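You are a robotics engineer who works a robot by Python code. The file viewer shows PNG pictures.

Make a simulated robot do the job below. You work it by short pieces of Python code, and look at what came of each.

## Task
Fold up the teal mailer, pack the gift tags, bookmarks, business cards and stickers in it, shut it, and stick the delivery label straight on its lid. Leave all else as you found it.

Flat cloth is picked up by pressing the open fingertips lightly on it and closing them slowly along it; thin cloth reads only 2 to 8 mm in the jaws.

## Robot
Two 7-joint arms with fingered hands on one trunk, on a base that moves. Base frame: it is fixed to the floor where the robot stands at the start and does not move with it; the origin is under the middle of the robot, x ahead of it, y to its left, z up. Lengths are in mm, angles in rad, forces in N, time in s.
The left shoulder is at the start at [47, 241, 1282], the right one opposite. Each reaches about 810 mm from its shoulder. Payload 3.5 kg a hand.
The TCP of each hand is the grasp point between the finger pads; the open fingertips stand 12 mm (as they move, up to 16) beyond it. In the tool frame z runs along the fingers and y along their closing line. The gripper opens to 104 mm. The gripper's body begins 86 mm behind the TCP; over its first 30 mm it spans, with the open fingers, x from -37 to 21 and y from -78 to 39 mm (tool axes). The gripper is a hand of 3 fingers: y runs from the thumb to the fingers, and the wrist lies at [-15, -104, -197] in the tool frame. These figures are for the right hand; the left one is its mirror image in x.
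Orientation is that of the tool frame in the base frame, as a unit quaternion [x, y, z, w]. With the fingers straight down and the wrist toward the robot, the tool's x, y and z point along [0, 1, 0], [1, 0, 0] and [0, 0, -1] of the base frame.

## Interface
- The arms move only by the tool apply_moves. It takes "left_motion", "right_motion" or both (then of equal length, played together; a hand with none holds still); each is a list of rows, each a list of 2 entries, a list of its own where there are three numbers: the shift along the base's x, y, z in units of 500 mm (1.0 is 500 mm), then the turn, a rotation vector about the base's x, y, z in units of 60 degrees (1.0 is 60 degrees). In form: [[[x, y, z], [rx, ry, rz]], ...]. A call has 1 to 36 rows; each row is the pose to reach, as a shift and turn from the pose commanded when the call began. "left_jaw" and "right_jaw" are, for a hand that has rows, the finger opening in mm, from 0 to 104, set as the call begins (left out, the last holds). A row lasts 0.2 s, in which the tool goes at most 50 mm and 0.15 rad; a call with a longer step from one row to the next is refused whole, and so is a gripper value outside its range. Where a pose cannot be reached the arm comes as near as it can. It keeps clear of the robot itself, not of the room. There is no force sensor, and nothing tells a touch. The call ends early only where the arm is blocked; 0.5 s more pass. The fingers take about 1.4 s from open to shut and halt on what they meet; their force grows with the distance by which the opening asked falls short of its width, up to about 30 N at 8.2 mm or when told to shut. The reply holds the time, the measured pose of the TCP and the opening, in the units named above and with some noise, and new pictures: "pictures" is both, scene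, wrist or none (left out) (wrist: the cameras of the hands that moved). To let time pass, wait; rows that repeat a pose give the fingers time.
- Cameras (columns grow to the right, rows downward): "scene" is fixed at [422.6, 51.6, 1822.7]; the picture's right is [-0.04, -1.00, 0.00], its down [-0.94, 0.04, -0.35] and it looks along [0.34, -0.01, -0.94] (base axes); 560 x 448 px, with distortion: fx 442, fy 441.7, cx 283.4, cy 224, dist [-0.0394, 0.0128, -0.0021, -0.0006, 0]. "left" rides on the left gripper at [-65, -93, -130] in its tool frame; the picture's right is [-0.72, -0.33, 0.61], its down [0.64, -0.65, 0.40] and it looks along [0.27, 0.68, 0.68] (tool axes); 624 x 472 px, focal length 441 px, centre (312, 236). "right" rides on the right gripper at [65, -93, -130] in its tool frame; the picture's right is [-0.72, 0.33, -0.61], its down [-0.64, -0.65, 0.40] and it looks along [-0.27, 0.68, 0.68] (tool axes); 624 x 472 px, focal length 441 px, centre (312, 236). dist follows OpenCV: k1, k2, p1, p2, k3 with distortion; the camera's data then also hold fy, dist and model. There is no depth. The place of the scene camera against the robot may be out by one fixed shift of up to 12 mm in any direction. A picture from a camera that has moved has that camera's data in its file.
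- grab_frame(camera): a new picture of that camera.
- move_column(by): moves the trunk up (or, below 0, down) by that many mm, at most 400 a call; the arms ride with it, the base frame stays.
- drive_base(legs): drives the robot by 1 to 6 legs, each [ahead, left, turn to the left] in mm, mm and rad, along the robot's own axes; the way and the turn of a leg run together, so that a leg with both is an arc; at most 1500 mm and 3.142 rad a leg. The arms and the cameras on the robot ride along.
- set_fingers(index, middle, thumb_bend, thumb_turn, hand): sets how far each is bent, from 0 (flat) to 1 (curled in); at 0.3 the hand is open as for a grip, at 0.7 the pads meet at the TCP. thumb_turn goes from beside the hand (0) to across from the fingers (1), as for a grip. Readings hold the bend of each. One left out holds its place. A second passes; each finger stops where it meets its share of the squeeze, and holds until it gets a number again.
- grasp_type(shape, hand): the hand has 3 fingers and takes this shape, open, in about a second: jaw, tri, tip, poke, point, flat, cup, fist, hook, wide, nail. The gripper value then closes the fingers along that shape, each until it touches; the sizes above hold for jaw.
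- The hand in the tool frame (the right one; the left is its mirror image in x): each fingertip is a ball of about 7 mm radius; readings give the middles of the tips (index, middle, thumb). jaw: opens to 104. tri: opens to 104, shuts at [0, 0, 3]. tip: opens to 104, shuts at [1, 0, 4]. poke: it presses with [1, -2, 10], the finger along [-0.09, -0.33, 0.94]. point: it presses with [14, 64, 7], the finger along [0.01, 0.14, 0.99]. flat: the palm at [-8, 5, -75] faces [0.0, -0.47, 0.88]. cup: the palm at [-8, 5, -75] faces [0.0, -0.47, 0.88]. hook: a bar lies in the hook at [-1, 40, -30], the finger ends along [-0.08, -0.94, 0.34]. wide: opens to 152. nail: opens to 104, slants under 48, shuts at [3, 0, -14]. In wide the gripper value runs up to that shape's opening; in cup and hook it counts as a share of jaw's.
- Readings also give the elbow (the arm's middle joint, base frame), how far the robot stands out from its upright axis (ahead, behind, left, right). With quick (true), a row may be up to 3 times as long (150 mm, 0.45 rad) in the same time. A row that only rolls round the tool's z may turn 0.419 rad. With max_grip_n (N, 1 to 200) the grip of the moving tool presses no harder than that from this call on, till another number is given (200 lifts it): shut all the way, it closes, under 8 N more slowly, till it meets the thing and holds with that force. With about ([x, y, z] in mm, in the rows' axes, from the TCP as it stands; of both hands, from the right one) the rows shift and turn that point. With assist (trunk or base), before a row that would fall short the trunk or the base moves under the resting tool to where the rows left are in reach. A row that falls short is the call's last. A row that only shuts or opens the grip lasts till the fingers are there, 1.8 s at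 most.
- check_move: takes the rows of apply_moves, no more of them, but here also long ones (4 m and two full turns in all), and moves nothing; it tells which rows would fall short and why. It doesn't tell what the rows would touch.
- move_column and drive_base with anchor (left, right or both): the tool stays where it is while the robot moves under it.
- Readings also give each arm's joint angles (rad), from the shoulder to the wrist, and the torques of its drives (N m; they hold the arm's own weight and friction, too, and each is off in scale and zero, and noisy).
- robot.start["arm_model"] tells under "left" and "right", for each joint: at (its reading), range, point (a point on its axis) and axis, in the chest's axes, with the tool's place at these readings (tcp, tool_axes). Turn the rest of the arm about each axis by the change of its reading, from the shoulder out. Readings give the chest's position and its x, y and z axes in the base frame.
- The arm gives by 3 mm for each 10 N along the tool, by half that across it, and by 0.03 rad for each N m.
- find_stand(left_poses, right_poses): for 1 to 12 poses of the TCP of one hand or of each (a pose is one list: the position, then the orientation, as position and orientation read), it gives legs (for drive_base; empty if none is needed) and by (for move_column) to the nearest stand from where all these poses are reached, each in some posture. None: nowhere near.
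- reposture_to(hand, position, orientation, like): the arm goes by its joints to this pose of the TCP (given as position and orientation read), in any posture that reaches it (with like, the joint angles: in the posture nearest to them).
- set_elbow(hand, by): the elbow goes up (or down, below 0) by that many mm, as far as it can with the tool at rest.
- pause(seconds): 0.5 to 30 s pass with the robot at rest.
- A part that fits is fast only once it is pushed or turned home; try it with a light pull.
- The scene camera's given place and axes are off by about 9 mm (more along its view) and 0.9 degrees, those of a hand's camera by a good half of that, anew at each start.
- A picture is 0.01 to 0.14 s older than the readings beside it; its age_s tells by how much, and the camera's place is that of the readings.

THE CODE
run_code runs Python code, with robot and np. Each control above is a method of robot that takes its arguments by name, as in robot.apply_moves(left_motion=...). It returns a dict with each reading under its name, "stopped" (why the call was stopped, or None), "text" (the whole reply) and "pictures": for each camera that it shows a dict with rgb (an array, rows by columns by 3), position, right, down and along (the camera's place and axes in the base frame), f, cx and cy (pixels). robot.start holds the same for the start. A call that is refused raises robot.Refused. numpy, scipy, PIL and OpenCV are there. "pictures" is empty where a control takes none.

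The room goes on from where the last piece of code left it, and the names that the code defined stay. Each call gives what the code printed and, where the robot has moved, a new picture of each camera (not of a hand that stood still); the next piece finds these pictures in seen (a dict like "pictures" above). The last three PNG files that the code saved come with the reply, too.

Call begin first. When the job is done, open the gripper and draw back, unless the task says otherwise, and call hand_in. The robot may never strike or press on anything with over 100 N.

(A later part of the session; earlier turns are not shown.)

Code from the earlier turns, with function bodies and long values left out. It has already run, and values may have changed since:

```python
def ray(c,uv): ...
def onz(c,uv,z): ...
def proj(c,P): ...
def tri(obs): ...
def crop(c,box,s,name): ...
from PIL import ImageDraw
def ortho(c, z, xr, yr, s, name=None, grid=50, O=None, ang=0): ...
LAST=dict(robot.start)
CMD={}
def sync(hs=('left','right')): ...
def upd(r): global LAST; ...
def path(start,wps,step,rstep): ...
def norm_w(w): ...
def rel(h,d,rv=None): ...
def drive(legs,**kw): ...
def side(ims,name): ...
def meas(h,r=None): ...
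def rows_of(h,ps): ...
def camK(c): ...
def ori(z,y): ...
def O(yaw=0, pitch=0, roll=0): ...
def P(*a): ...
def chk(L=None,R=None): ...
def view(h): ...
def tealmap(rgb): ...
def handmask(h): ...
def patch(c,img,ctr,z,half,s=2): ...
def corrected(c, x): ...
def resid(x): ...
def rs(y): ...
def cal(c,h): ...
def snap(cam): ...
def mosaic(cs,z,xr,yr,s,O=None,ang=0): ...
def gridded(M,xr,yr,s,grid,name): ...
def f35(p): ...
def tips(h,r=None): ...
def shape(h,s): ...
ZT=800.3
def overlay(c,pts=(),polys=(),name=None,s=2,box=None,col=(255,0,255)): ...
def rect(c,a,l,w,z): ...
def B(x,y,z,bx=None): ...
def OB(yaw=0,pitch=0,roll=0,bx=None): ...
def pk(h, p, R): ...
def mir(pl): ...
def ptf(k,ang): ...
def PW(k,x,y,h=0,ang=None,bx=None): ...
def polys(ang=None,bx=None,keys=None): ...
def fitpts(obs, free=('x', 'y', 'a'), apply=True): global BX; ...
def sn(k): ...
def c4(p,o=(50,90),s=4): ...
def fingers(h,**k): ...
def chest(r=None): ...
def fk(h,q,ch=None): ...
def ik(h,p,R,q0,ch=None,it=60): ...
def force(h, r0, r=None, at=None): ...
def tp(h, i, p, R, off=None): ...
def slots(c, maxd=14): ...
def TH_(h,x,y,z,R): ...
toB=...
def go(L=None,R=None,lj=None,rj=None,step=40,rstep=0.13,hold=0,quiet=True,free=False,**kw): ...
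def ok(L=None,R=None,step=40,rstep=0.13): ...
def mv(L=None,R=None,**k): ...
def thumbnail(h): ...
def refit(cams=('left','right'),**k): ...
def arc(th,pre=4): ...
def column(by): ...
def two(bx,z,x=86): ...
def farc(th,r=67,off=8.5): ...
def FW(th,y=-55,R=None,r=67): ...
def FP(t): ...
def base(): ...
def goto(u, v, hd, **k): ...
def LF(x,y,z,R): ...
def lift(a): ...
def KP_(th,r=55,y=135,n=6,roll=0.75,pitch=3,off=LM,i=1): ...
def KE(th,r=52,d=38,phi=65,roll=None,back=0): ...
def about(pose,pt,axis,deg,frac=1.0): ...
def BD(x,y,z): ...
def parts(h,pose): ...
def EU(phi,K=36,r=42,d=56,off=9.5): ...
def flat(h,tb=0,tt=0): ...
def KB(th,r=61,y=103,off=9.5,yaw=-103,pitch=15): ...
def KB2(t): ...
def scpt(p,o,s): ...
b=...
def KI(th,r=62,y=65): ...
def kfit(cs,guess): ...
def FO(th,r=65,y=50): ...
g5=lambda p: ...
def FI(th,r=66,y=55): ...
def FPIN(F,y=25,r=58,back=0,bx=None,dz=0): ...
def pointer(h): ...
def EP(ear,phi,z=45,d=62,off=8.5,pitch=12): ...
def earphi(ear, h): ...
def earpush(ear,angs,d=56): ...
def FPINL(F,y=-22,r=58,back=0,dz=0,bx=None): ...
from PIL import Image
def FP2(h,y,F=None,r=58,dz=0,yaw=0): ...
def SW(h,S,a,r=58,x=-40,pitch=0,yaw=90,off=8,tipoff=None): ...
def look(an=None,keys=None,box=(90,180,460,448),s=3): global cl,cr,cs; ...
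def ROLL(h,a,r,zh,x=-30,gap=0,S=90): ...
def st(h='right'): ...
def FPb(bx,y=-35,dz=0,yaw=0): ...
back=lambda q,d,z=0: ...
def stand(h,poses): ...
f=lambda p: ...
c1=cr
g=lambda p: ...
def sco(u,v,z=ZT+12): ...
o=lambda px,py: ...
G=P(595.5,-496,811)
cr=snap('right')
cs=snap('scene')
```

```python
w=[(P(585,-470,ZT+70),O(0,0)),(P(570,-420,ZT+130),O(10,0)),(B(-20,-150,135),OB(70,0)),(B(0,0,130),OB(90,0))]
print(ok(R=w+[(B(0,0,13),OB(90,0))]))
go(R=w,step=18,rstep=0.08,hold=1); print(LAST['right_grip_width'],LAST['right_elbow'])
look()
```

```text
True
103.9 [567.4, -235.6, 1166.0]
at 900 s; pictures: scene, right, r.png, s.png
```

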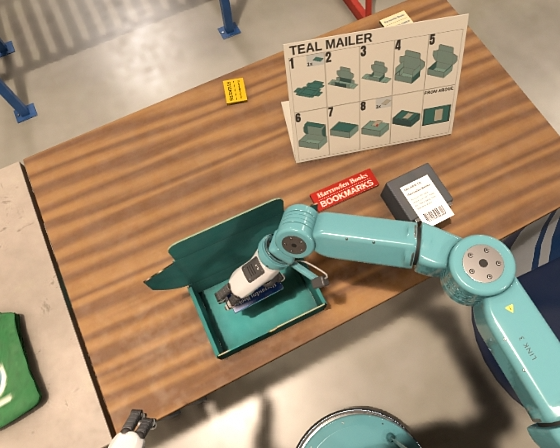

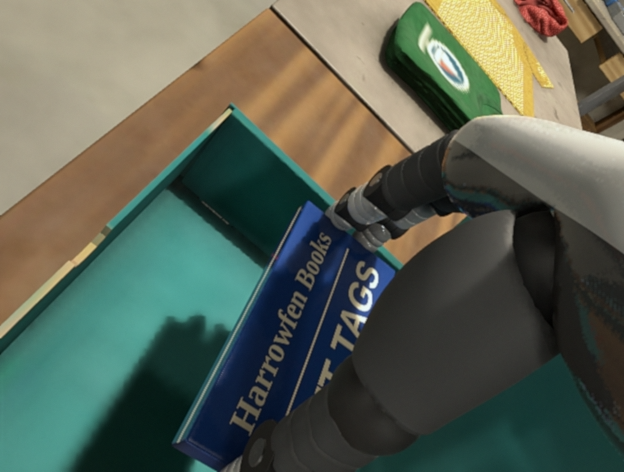

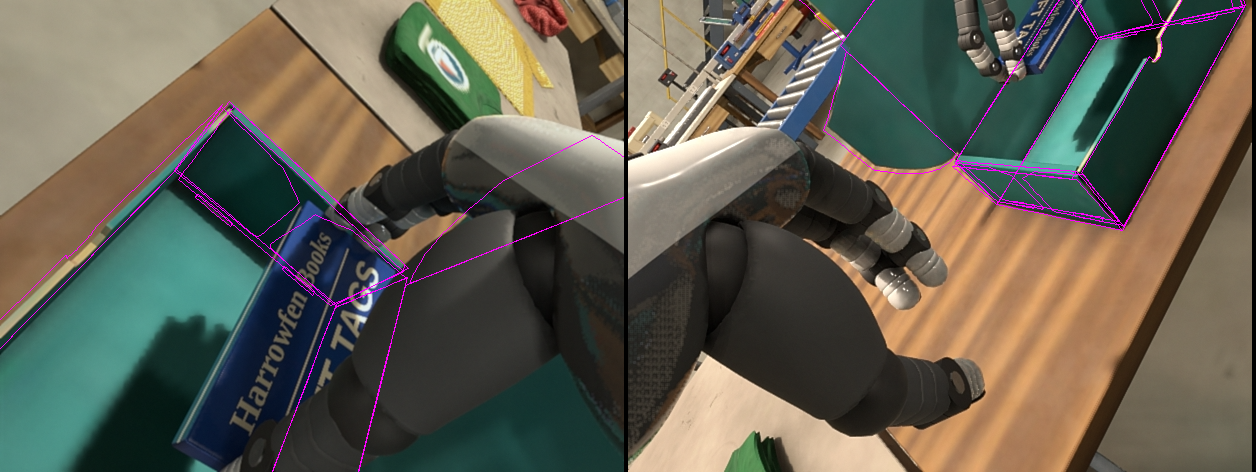

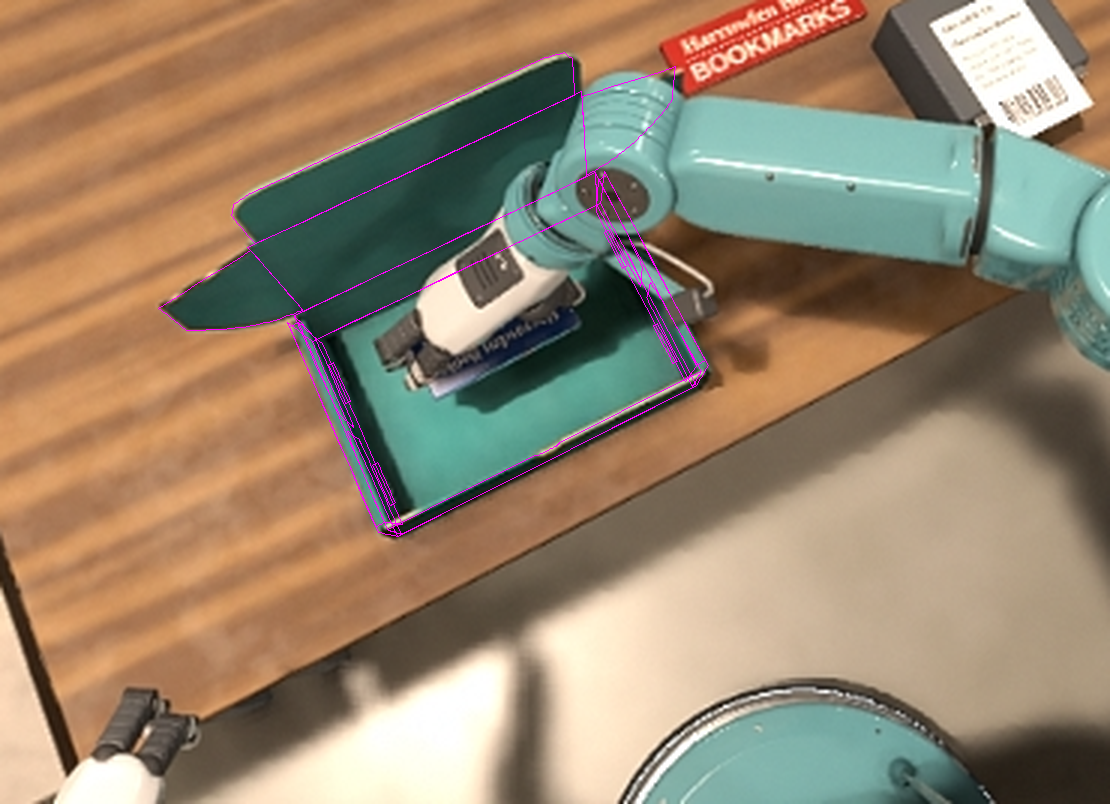

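```python
go(R=(B(0,0,30),OB(90,0)),step=15,hold=1)
go(R=(B(0,0,13.3),OB(90,0)),step=5,hold=2,quiet=False)
go(rj=130,max_grip_n=200,hold=4)
go(R=(B(0,0,125),OB(90,0)),step=20)
mv(R=[(B(-20,-170,140),OB(60,0)),(P(690,-440,ZT+150),O(0,0))],step=30)
shape('right','jaw'); go(rj=72,hold=4)
cs=snap('scene'); cr=snap('right')
overlay(cr,polys=[rect((745,-465),-2,50,171,ZT+12)],name='a.png',s=1.5)
overlay(cs,polys=polys(keys=['base']),name='s.png',s=3,box=(90,180,460,448))
```

```text
right at [ 593.92 -146.85  816.6 ] err [-0.13  0.93  3.  ] rot err [ 0.   -0.01  0.  ] w 103.7
at 914 s; pictures: scene, right, a.png, s.png
```

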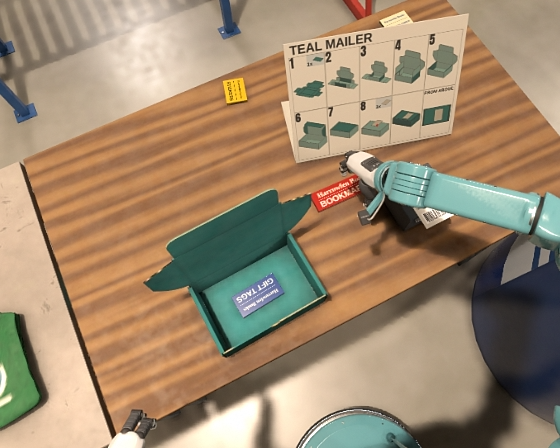

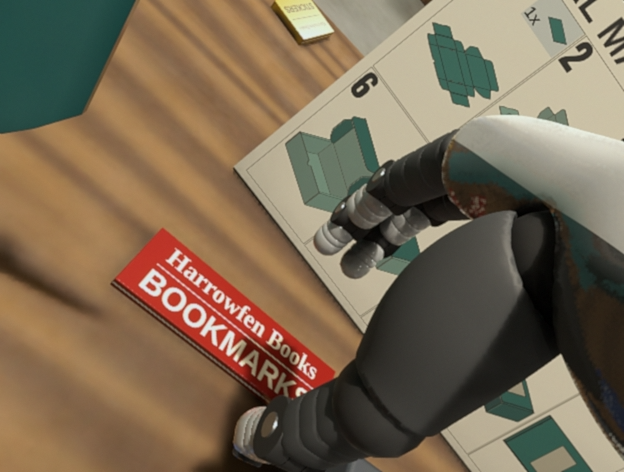

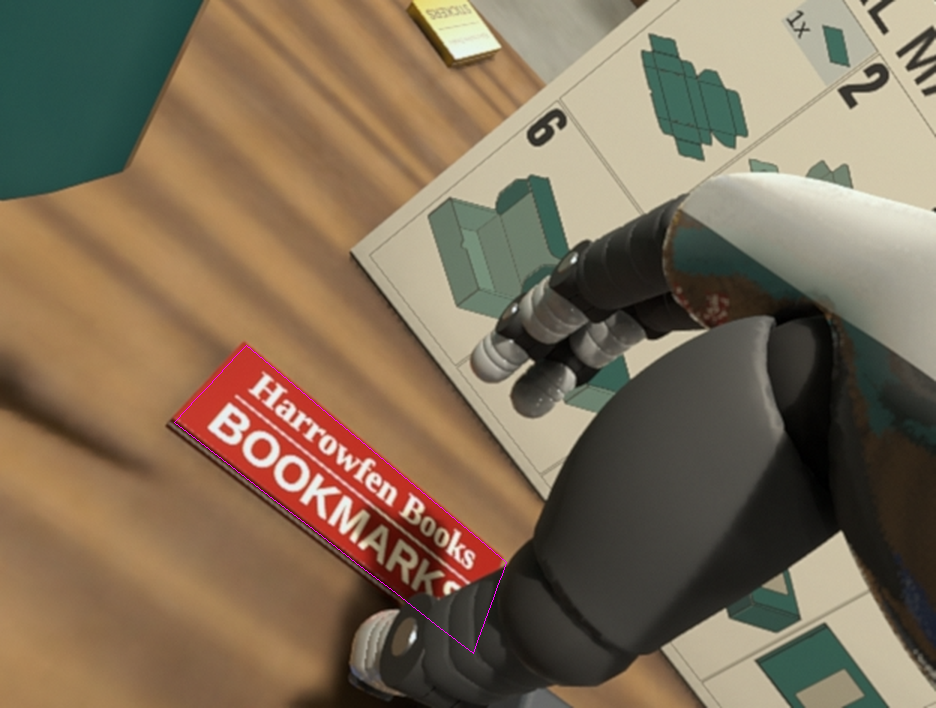

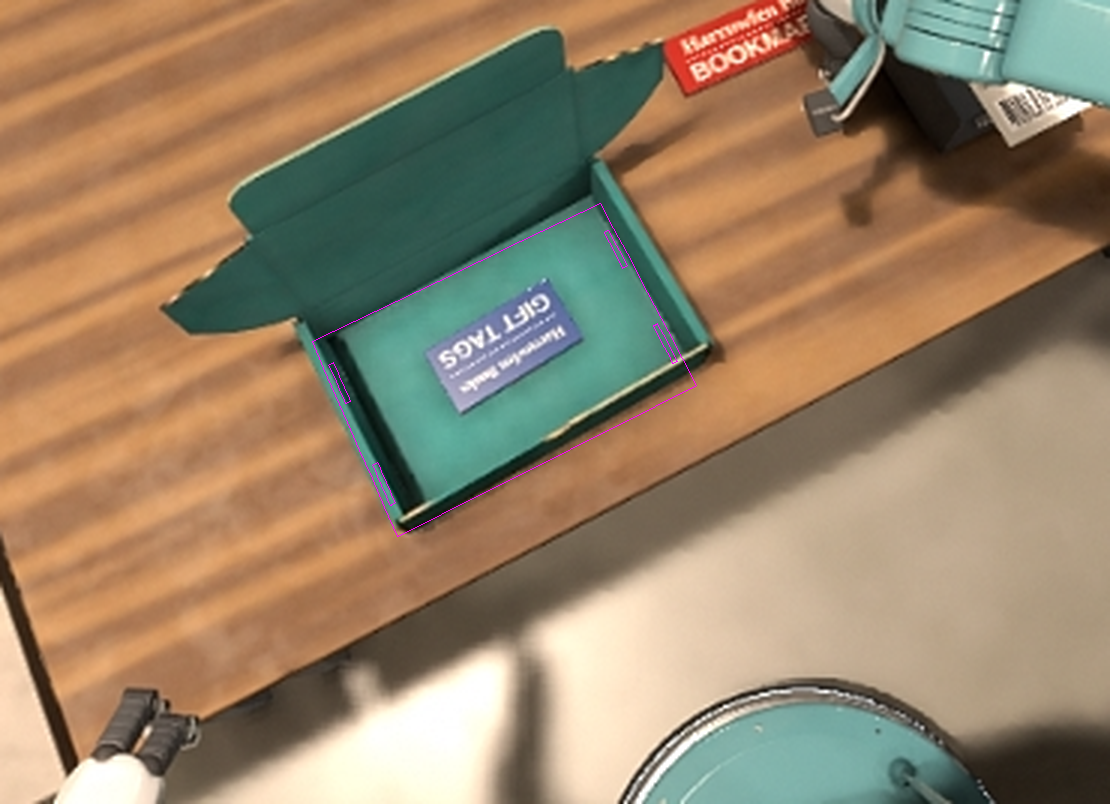

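```python
f=lambda p:scpt(p,(90,180),3)
fitpts([(cs,f((400,522)),'F',-160,122.5),(cs,f((708,345)),'F',-160,-122.5),(cs,f((298,322)),'Sl',82,204),(cs,f((603,157)),'Sr',82,-204),(cs,f((160,306)),'Wl',287,184),(cs,f((665,42)),'Wr',287,-184)],free=('x','y','a','K'))
gt=[toB(onz(cs,f(p),ZT+14)).round(1) for p in [(426,352),(461,412),(583,340),(547,278)]]; print(gt)
G=P(745,-465,812.3)
mv(R=[(G+P(0,0,100),O(-2,0)),(G+P(0,0,25),O(-2,0))],step=20)
go(R=(G,O(-2,0)),step=6,hold=1,quiet=False)
go(rj=20,max_grip_n=10,hold=7); print(LAST['right_grip_width'],[t.round(0) for t in tips('right')])
go(R=rel('right',[0,0,25]),step=6,hold=1); print(LAST['right_grip_width'],[t.round(0) for t in tips('right')])
```

```text
{'x': np.float64(599.7), 'y': np.float64(-155.6), 'a': np.float64(2.3), 'K': np.float64(86.7)} res [1.2 1.3 1.8 0.8 1.1 0.2]
[array([29. , 55.7, 14. ]), array([-24.7,  53.6,  14. ]), array([-22.2, -53.7,  14. ]), array([ 34.3, -53.3,  14. ])]
 right at [ 743.14 -466.19  812.  ] err [-1.86 -1.19 -0.3 ] rot err [-0. -0. -0.] w 73.3
42.9 [array([ 769., -461.,  808.]), array([ 769., -478.,  808.]), array([ 709., -465.,  809.])]
42.9 [array([ 771., -461.,  832.]), array([ 770., -478.,  833.]), array([ 711., -464.,  833.])]
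at 922 s; pictures: scene, right
```

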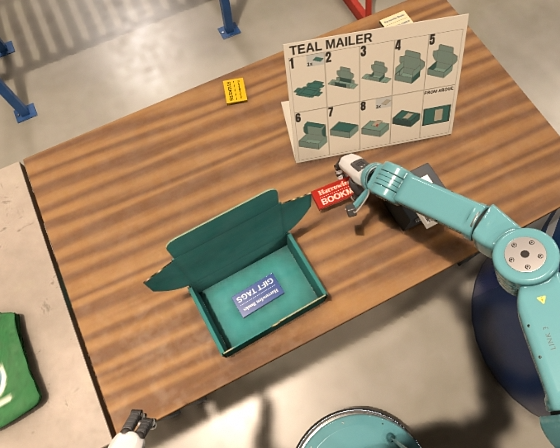

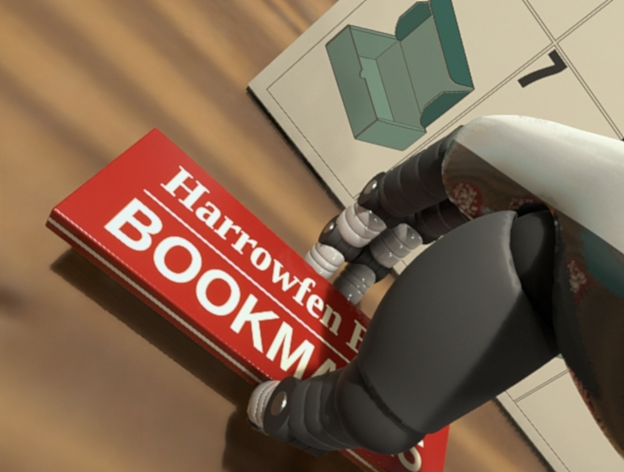

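```python
w=[(P(745,-470,ZT+135),O(-2,0)),(P(590,-470,ZT+135),O(0,0)),(B(0,-150,130),OB(0,0)),(B(6,0,125),OB(0,0))]
print(ok(R=w+[(B(6,0,26),OB(0,0))]))
go(R=w,step=20,rstep=0.08,hold=1); print(LAST['right_grip_width'])
mv(R=(B(6,0,42),OB(0,0)),step=15,hold=1)
for z in (32,29,26):
    go(R=(B(6,0,z),OB(0,0)),step=4,hold=1,quiet=False)
    if meas('right')[0][2]-CMD['right'][0][2]>1.5: break
cs=snap('scene'); cr=snap('right'); cl=snap('left'); side([cr,cl],'r.png')
```

```text
True
43.0
 right at [ 605.08 -153.48  832.7 ] err [-0.66  1.86  0.4 ] rot err [0. 0. 0.] w 43.0
 right at [ 605.06 -155.68  830.  ] err [-0.67 -0.34  0.7 ] rot err [0. 0. 0.] w 43.0
 right at [ 604.93 -154.52  827.6 ] err [-0.8   0.82  1.3 ] rot err [0. 0. 0.] w 43.0
at 933 s; pictures: scene, right, r.png
```

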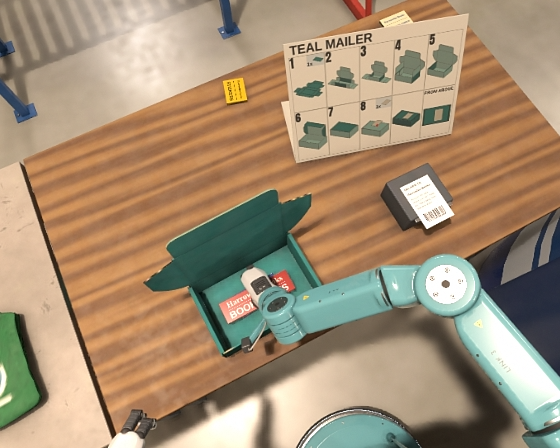

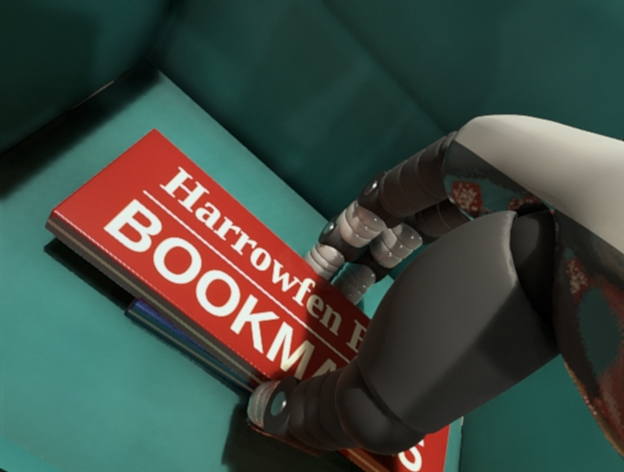

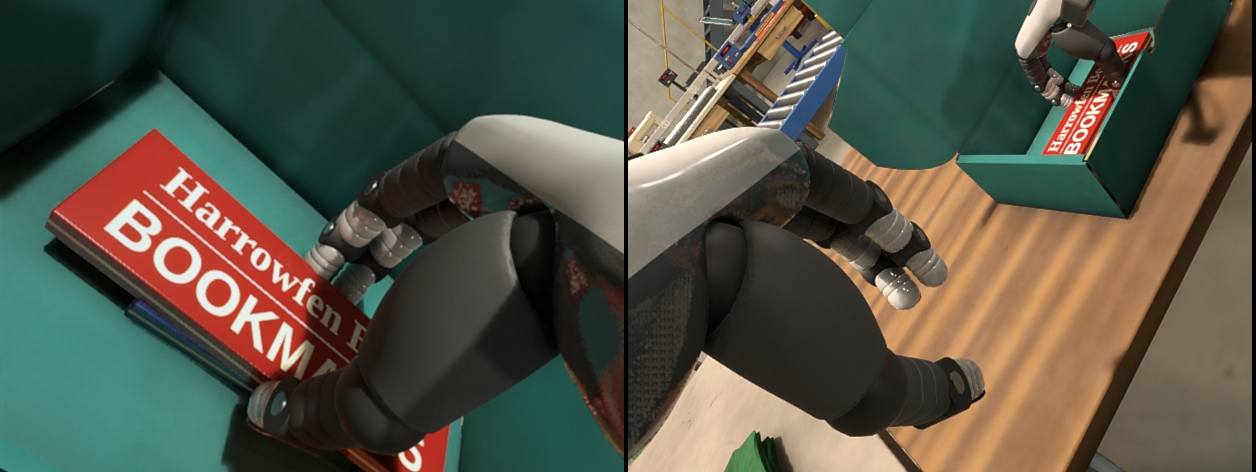

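```python
go(rj=68,max_grip_n=200,hold=4)
go(R=(B(4,0,125),OB(0,0)),step=20)
mv(R=(P(430,-330,ZT+220),O(10,10)),step=30)
cs=snap('scene'); crop(cs,(130,180,340,370),5,'s.png')
goto(-100,-190,0)
column(250)
b=base()
mv(L=(P(b[0]+380,b[1]+230,1450),O(0,20)),R=(P(b[0]+380,b[1]-230,1450),O(0,20)),step=40,lj=0,rj=0,hold=3)
cr=snap('right'); cl=snap('left'); side([cl,cr],'r.png'); print(LAST['stands out'],LAST['left_elbow'],LAST['right_elbow'])
```

```text
('right hand would fall short', 'row 3 (row 3: joint 4 at its end (1 is at the shoulder); short by 49.0 mm and 0.035 rad; the last pose is in reach with the trunk moved by 150.0 mm; with assist the robot looks for a place from which the rows are in reach)')
Traceback (most recent call last):
  File "code142", line 3, in <module>
    mv(R=(P(430,-330,ZT+220),O(10,10)),step=30)
    ~~^^^^^^^^^^^^^^^^^^^^^^^^^^^^^^^^^^^^^^^^^
  File "code32", line 42, in mv
    if not ok(L,R): raise RuntimeError('not in reach')
                    ^^^^^^^^^^^^^^^^^^^^^^^^^^^^^^^^^^
RuntimeError: not in reach
at 936 s; pictures: scene, right
```

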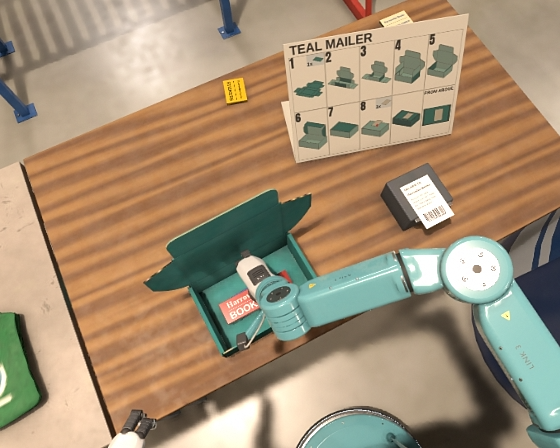

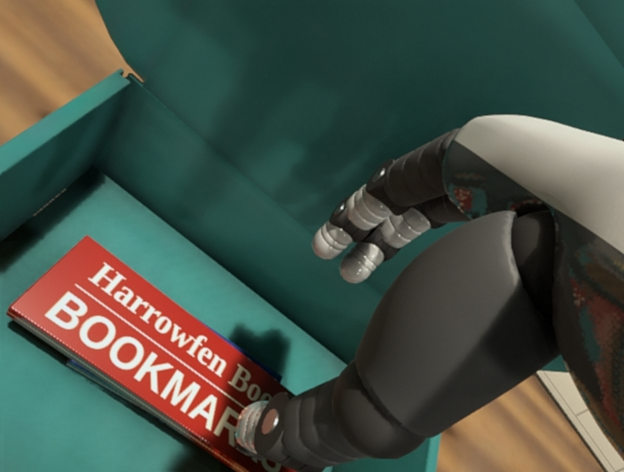

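```python
mv(R=(B(-20,0,150),OB(0,0)),step=20)
goto(-130,-190,8)
column(250)
cs=snap('scene'); crop(cs,(130,180,340,370),5,'s.png')
print(CMD)
b=base()
def RB(a,l,z):
    b=base(); t=np.radians(b[2]); return P(b[0]+a*np.cos(t)-l*np.sin(t),b[1]+a*np.sin(t)+l*np.cos(t),z)
def OR(yaw=0,pitch=0,roll=0): return O(base()[2]+yaw,pitch,roll)
for a,z,pt in [(480,1250,20),(520,1300,30),(450,1200,15)]:
    print(a,z,pt,ok(L=(RB(a,200,z),OR(0,pt)),R=(RB(a,-200,z),OR(0,pt))))
```

```text
base [-42.0, -226.2, 0.568] [635.0, 240.0, 543.0, 368.0]
base uv [-132.1 -188.4    8. ]
chest [-130.88 -191.01 1442.5 ]
{'left': (array([ 281.94,  128.91, 1247.5 ]), Rotation.from_matrix(array([[ 0.51,  0.85,  0.14],
                            [ 0.86, -0.5 , -0.09],
                            [-0.01,  0.17, -0.99]]))), 'right': (array([ 430.29, -154.97, 1199.1 ]), Rotation.from_matrix(array([[-0.04,  1.  , -0.  ],
                            [ 1.  ,  0.04, -0.  ],
                            [-0.  , -0.  , -1.  ]])))}
480 1250 20 True
520 1300 30 True
450 1200 15 True
at 943 s; pictures: scene, right, left, s.png
```

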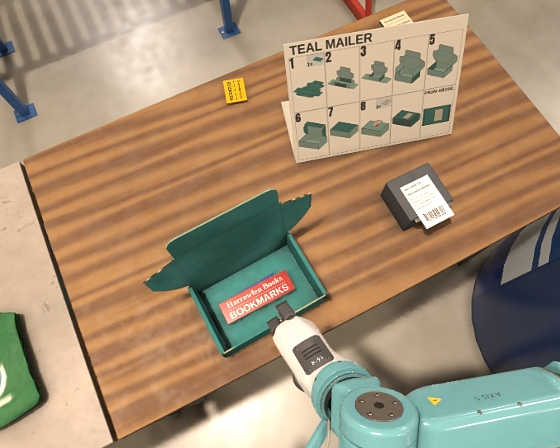

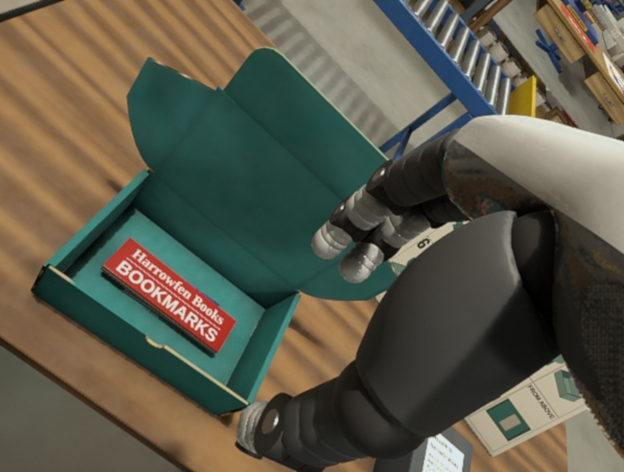

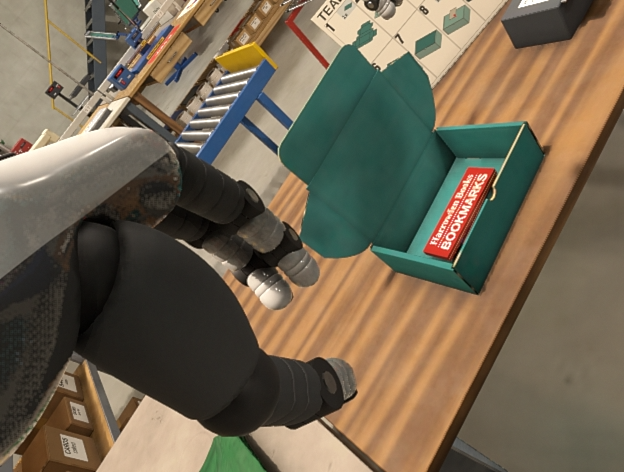

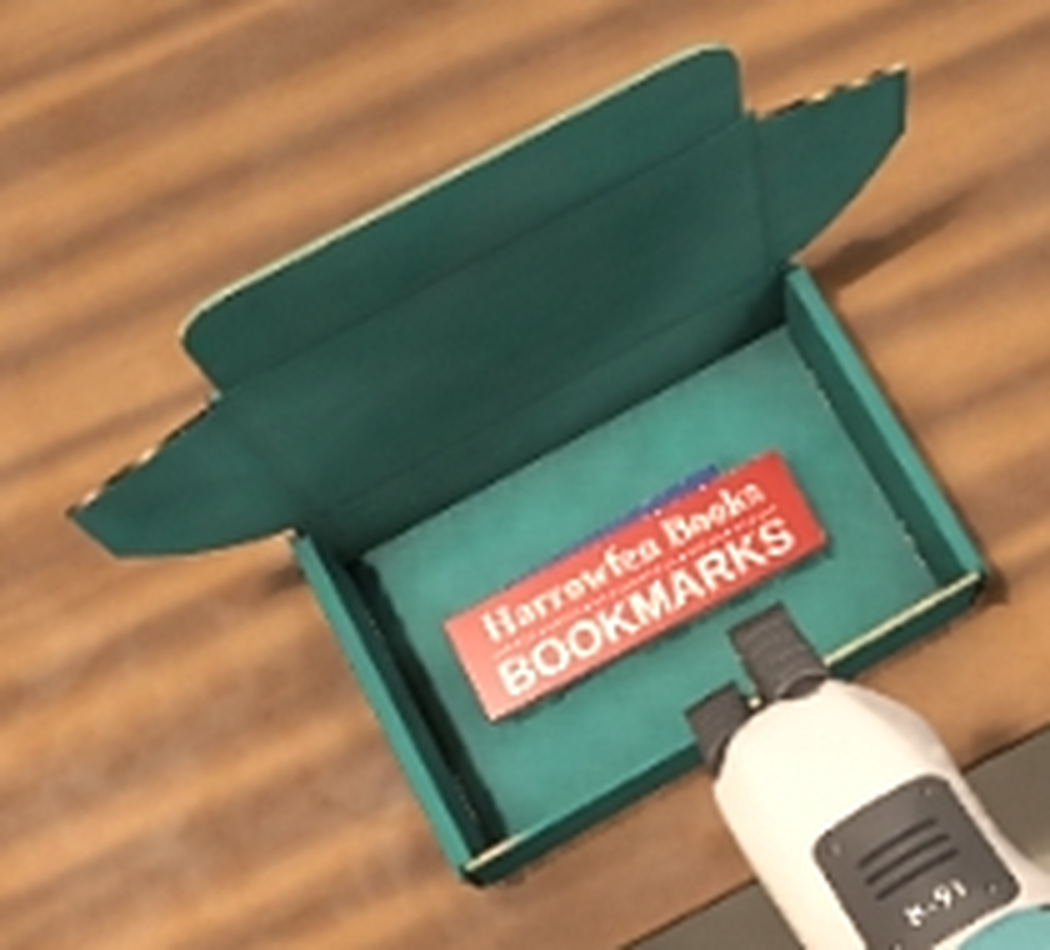

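```python
column(100)
mv(L=(RB(480,200,1400),OR(0,15)),R=(RB(480,-200,1400),OR(0,15)),step=40,lj=0,rj=0,hold=5)
SV=[snap('left'),snap('right')]
print(LAST['stands out'],LAST['left_elbow'],LAST['right_elbow'])
side(SV,'a.png')
mv(L=(RB(420,420,1400),OR(55,15)),R=(RB(420,-420,1400),OR(-55,15)),step=40,hold=2)
SV+=[snap('left'),snap('right')]
side(SV[2:],'b.png')
```

```text
chest [-134.12 -191.84 1542.7 ]
OFF right at [ 370.08 -316.12 1403.4 ] err [-0.5   3.29  3.4 ] rot err [-0. -0. -0.] w 0.0
[518.0, 240.0, 489.0, 486.0] [-79.1, 238.5, 1399.0] [364.8, -457.5, 1398.7]
at 953 s; pictures: scene, right, left, a.png, b.png
```

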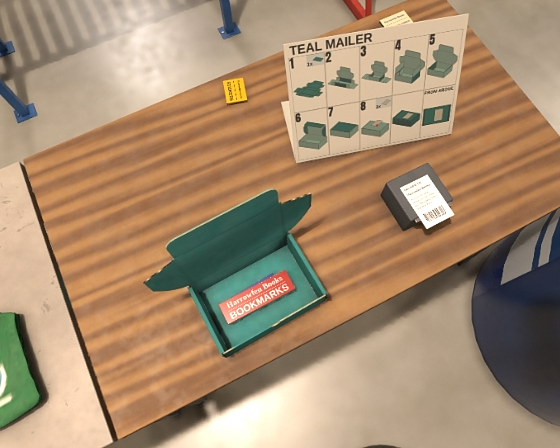

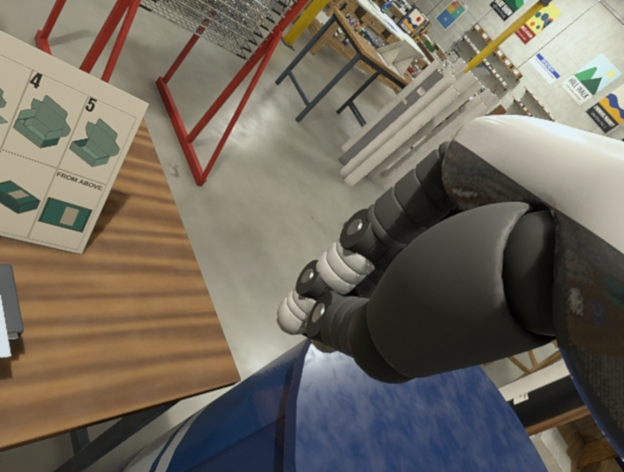

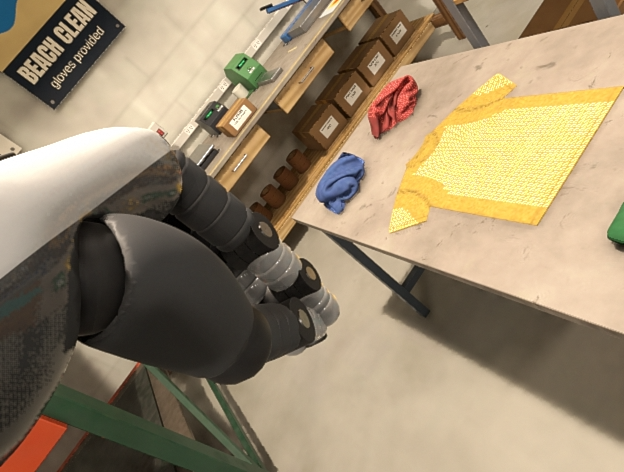

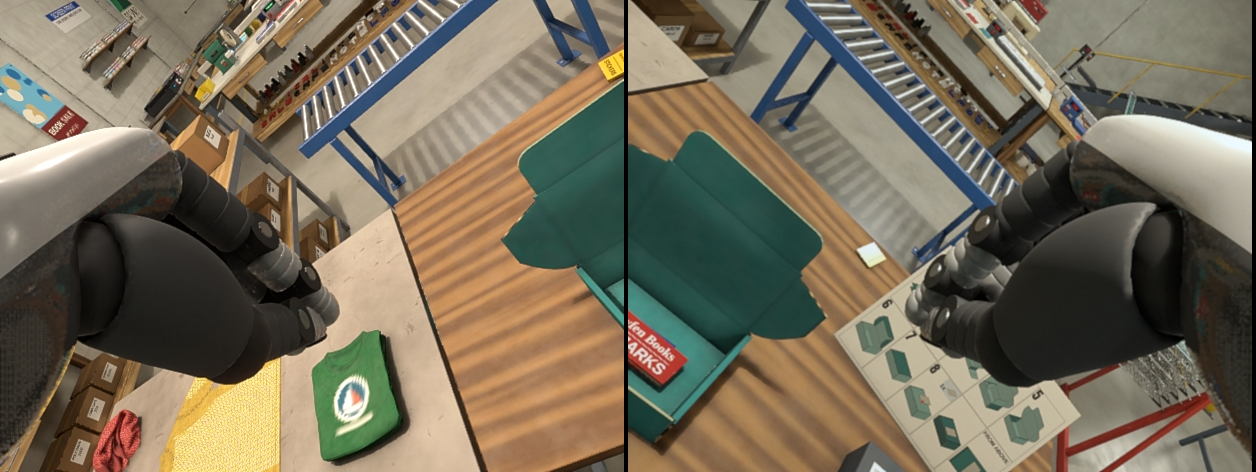

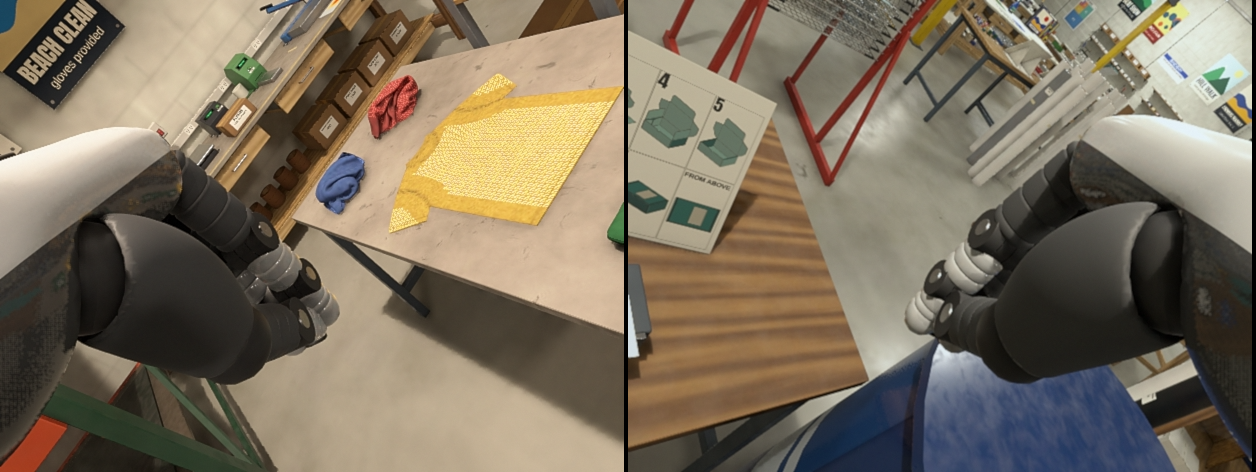

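```python
mv(L=(RB(200,560,1400),OR(105,15)),R=(RB(200,-560,1400),OR(-100,15)),step=40,hold=2)
SV+=[snap('left'),snap('right')]
side(SV[4:],'b.png')
print(LAST['stands out'])
from PIL import ImageDraw
def handmask(h):
    M=Image.new('L',(624,472),255); D=ImageDraw.Draw(M)
    D.polygon([(624,125),(500,105),(455,112),(435,140),(340,205),(270,300),(275,340),(380,392),(450,385),(545,360),(600,472),(624,472)],fill=0)
    M=np.array(M); return M if h=='right' else np.roll(M[:,::-1],12,0)
def floormap(views,xr,yr,s,z=0,name='m.png'):
    out=None
    for c,h in views:
        I=np.array(ortho(c,z,xr,yr,s,grid=0))
        m=np.full(c['rgb'].shape,255,np.uint8) if h=='scene' else np.dstack([handmask(h)]*3)
        M=np.array(ortho(dict(c,rgb=m),z,xr,yr,s,grid=0))[...,0]>250
        if out is None: out=np.zeros_like(I)
        out[M]=I[M]
    I=Image.fromarray(out); D=ImageDraw.Draw(I,'RGBA')
    for gx in np.arange(np.ceil(xr[0]/500)*500,xr[1],500):
        r=(xr[1]-gx)*s;D.line([(0,r),(I.width,r)],fill=(255,255,255,70));D.text((2,r),str(int(gx)),fill=(255,255,0,255))
    for gy in np.arange(np.ceil(yr[0]/500)*500,yr[1],500):
        r=(yr[1]-gy)*s;D.line([(r,0),(r,I.height)],fill=(255,255,255,70));D.text((r+2,2),str(int(gy)),fill=(255,255,0,255))
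    f=lambda u,v:((yr[1]-v)*s,(xr[1]-u)*s)
    D.polygon([f(460,245),f(1216,245),f(1216,-1090),f(460,-1090)],outline=(255,0,255))
    for (u,v,r) in [(80,-1290,430),(base()[0],base()[1],240)]: D.ellipse([*f(u+r,v+r),*f(u-r,v-r)],outline=(0,255,255))
    I.save(name)
floormap([(c,['left','right'][i%2]) for i,c in enumerate(SV)],(-2000,3000),(-3200,2500),0.2)
```

```text
('left hand would fall short', 'row 2, 3 (row 2: joint 3, 6 at its end (1 is at the shoulder); short by 52.0 mm and 0.175 rad; another posture of the arm reaches the last pose; with assist the robot looks for a place from which the rows are in reach)')
('right hand would fall short', 'row 2, 3 (row 2: joint 3, 6 at its end (1 is at the shoulder); short by 55.0 mm and 0.175 rad; another posture of the arm reaches the last pose; with assist the robot looks for a place from which the rows are in reach)')
Traceback (most recent call last):
  File "code145", line 1, in <module>
    mv(L=(RB(200,560,1400),OR(105,15)),R=(RB(200,-560,1400),OR(-100,15)),step=40,hold=2)
    ~~^^^^^^^^^^^^^^^^^^^^^^^^^^^^^^^^^^^^^^^^^^^^^^^^^^^^^^^^^^^^^^^^^^^^^^^^^^^^^^^^^^
  File "code32", line 42, in mv
    if not ok(L,R): raise RuntimeError('not in reach')
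                    ^^^^^^^^^^^^^^^^^^^^^^^^^^^^^^^^^^
RuntimeError: not in reach
at 953 s; pictures: scene
```

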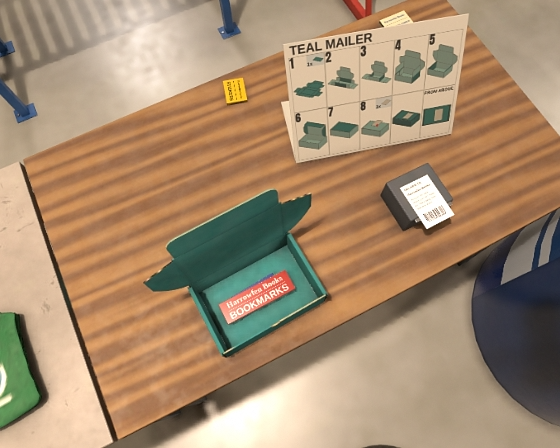

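```python
from PIL import ImageDraw
def handmask(h):
    M=Image.new('L',(624,472),255); D=ImageDraw.Draw(M)
    D.polygon([(624,125),(500,105),(455,112),(435,140),(340,205),(270,300),(275,340),(380,392),(450,385),(545,360),(600,472),(624,472)],fill=0)
    M=np.array(M); return M if h=='right' else np.roll(M[:,::-1],-6,0)&np.roll(M[:,::-1],14,0)
def floormap(views,xr,yr,s,z=0,name='m.png'):
    out=None
    for c,h in views:
        I=np.array(ortho(c,z,xr,yr,s,grid=0))
        m=np.full(c['rgb'].shape,255,np.uint8) if h=='scene' else np.dstack([handmask(h)]*3)
        M=np.array(ortho(dict(c,rgb=m),z,xr,yr,s,grid=0))[...,0]>250
        if out is None: out=np.zeros_like(I)
        out[M]=I[M]
    I=Image.fromarray(out); D=ImageDraw.Draw(I,'RGBA')
    for gx in np.arange(np.ceil(xr[0]/500)*500,xr[1],500):
        r=(xr[1]-gx)*s;D.line([(0,r),(I.width,r)],fill=(255,255,255,70));D.text((2,r),str(int(gx)),fill=(255,255,0,255))
    for gy in np.arange(np.ceil(yr[0]/500)*500,yr[1],500):
        r=(yr[1]-gy)*s;D.line([(r,0),(r,I.height)],fill=(255,255,255,70));D.text((r+2,2),str(int(gy)),fill=(255,255,0,255))
    f=lambda u,v:((yr[1]-v)*s,(xr[1]-u)*s)
    D.polygon([f(460,245),f(1216,245),f(1216,-1090),f(460,-1090)],outline=(255,0,255))
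    for (u,v,r) in [(80,-1290,430),(base()[0],base()[1],240)]: D.ellipse([*f(u+r,v+r),*f(u-r,v-r)],outline=(0,255,255))
    I.save(name)
mv(L=(RB(440,250,1400),OR(15,15)),R=(RB(440,-250,1400),OR(-15,15)),step=40,hold=1)
ims=[]
for i in range(3):
    drive([[0,0,-0.8]]); SV+=[snap('left'),snap('right')]; ims.append(np.hstack([SV[-2]['rgb'],SV[-1]['rgb']]))
Image.fromarray(np.vstack(ims)).save('a.png')
floormap([(c,['left','right'][i%2]) for i,c in enumerate(SV)],(-2500,3000),(-3200,2500),0.2)
```

```text
base [-45.0, -231.0, -0.244] [477.0, 240.0, 545.0, 545.0]
base [-40.4, -232.9, -1.045] [477.0, 240.0, 545.0, 545.0]
base [-40.7, -232.0, -1.858] [477.0, 240.0, 545.0, 545.0]
at 962 s; pictures: scene, right, left, a.png, m.png
```

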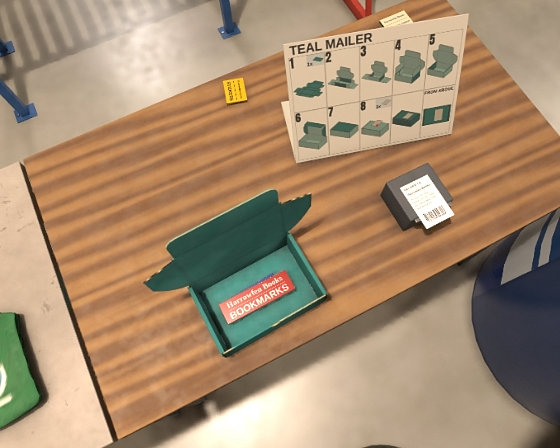

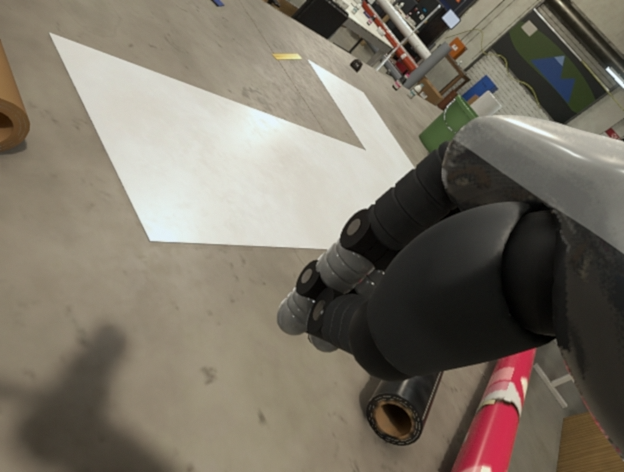

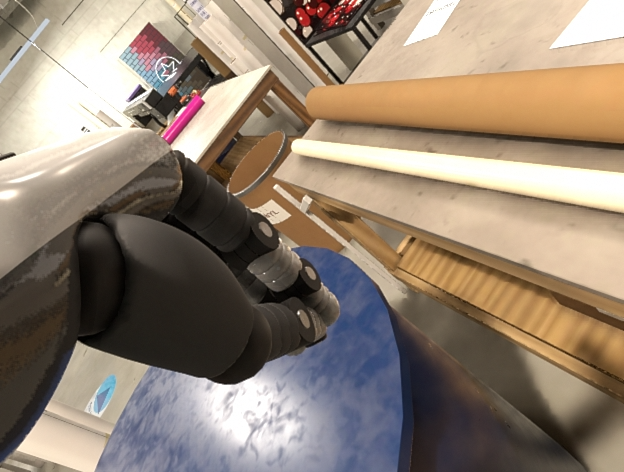

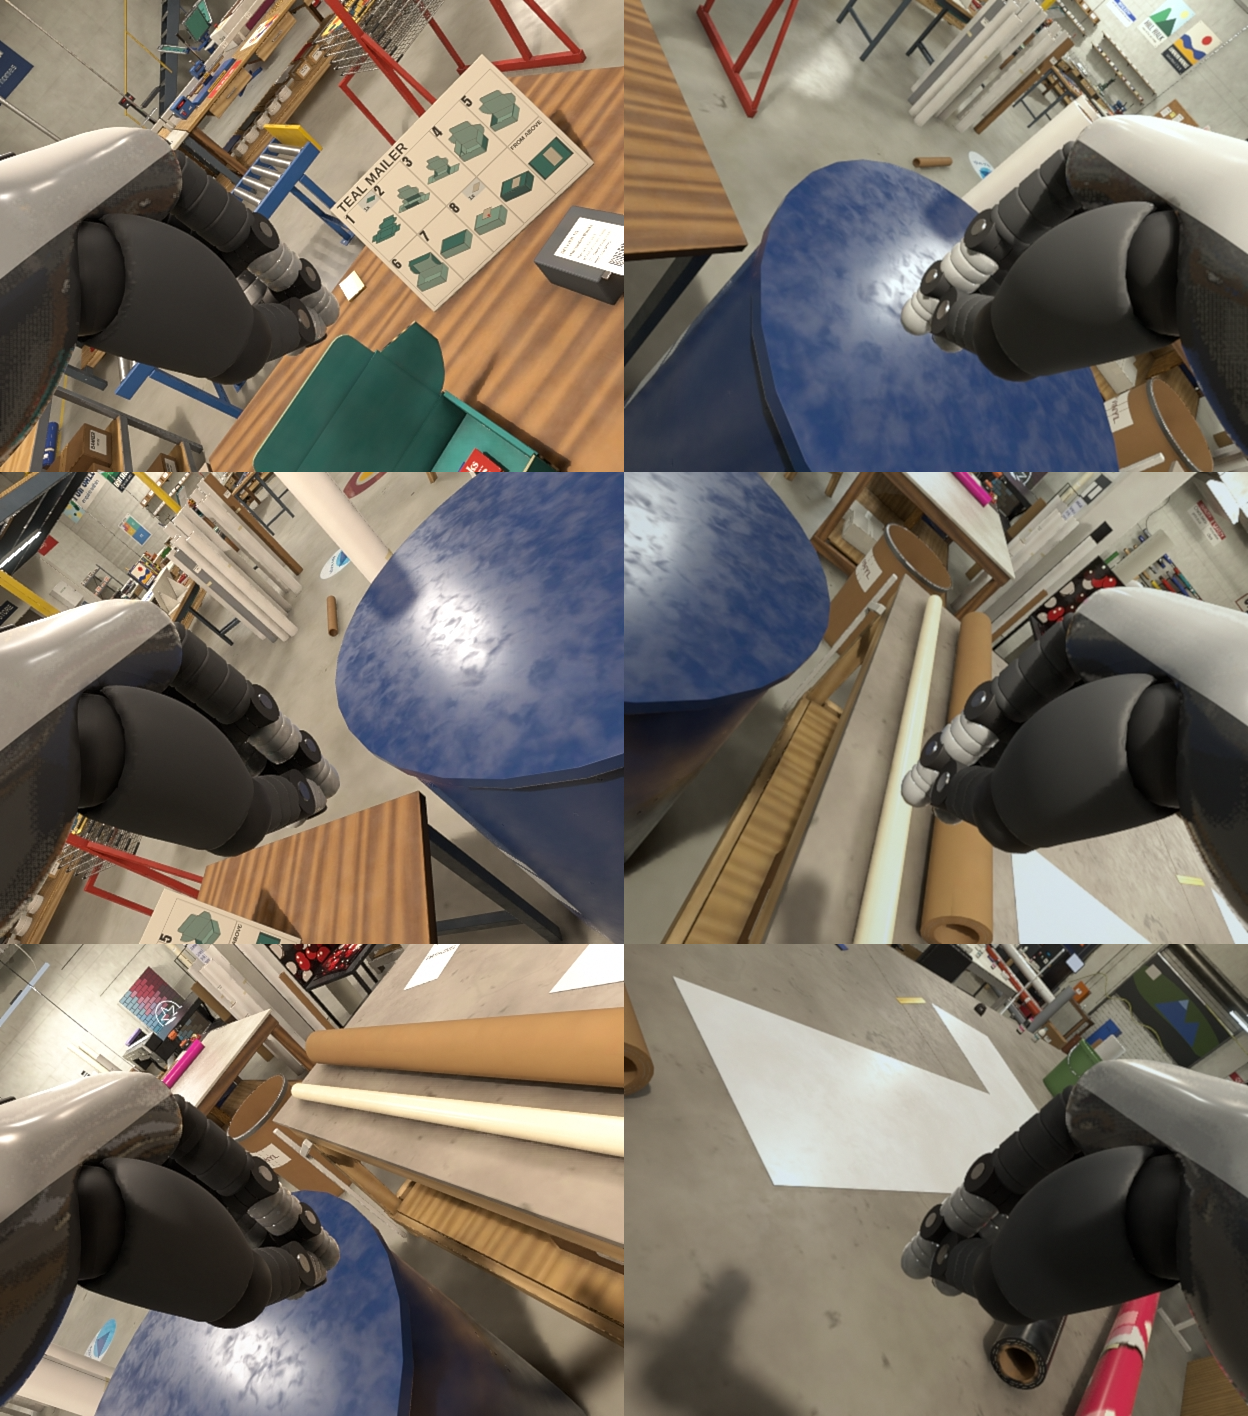

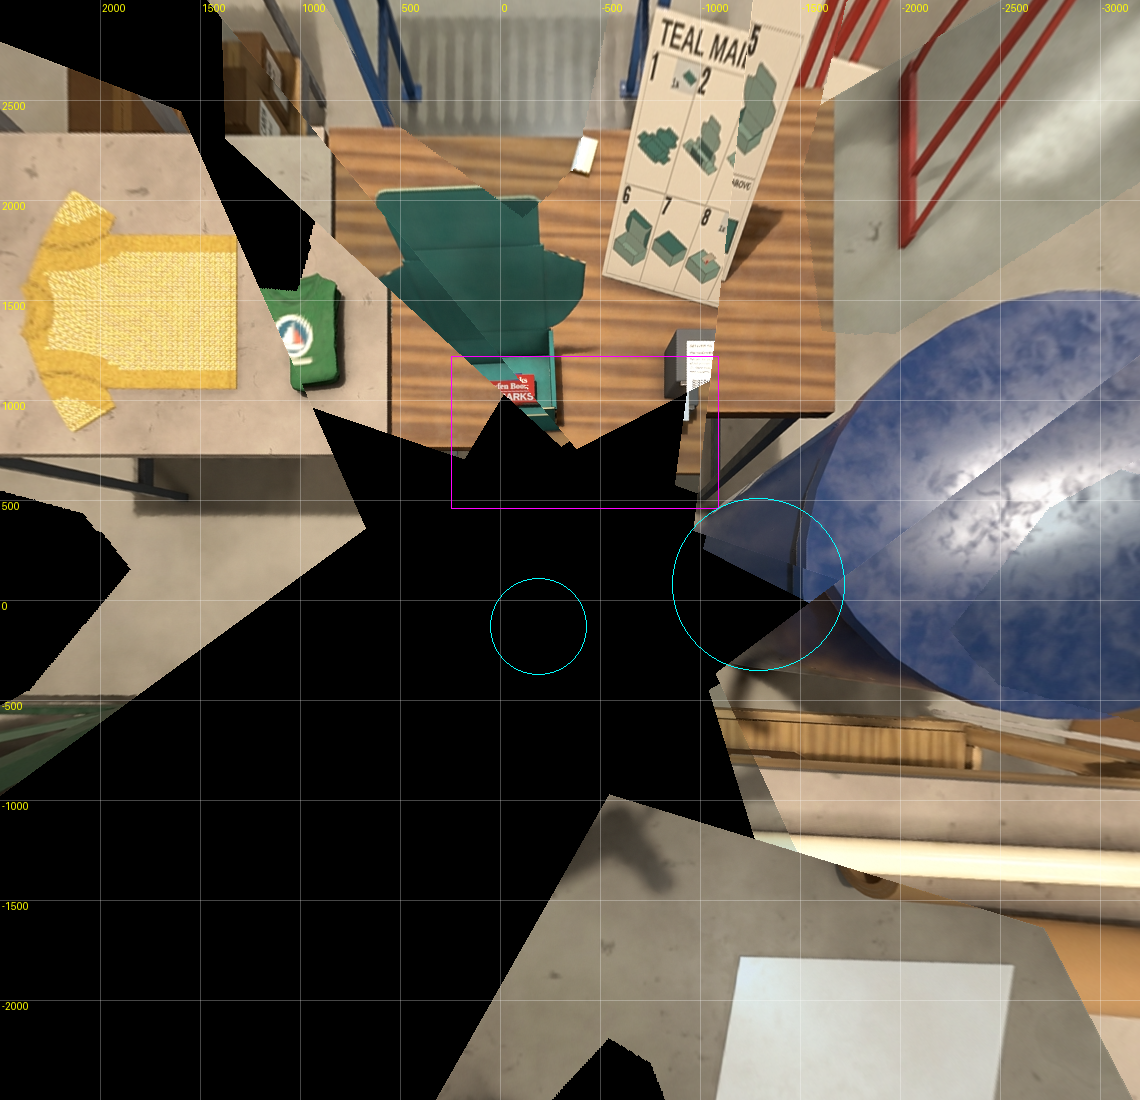

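```python
drive([[0,0,2.3]])
goto(-20,-190,0)
mv(L=(RB(470,200,1330),OR(-5,25)),R=(RB(470,-200,1330),OR(5,25)),step=40,hold=1)
for h in ('left','right'):
    r=upd(robot.set_elbow(hand=h,by=-200)); print(h,LAST[h+'_elbow'],LAST['stands out'],LAST[h+'_joint angles'])
sync()
```

```text
base [-44.0, -231.8, 0.416] [477.0, 240.0, 545.0, 544.0]
base [59.0, -179.7, 0.42] [476.0, 240.0, 545.0, 545.0]
base uv [ -20.9 -188.    -0.5]
left [57.8, 85.2, 1255.2] [501.0, 240.0, 296.0, 550.0] [0.199, 0.017, -0.045, 2.325, 0.051, -1.436, -0.003]
right [282.8, -398.6, 1261.4] [500.0, 240.0, 295.0, 344.0] [0.229, 0.173, -0.131, 2.325, 0.096, -1.447, 0.161]
at 977 s; pictures: scene, right, left
```

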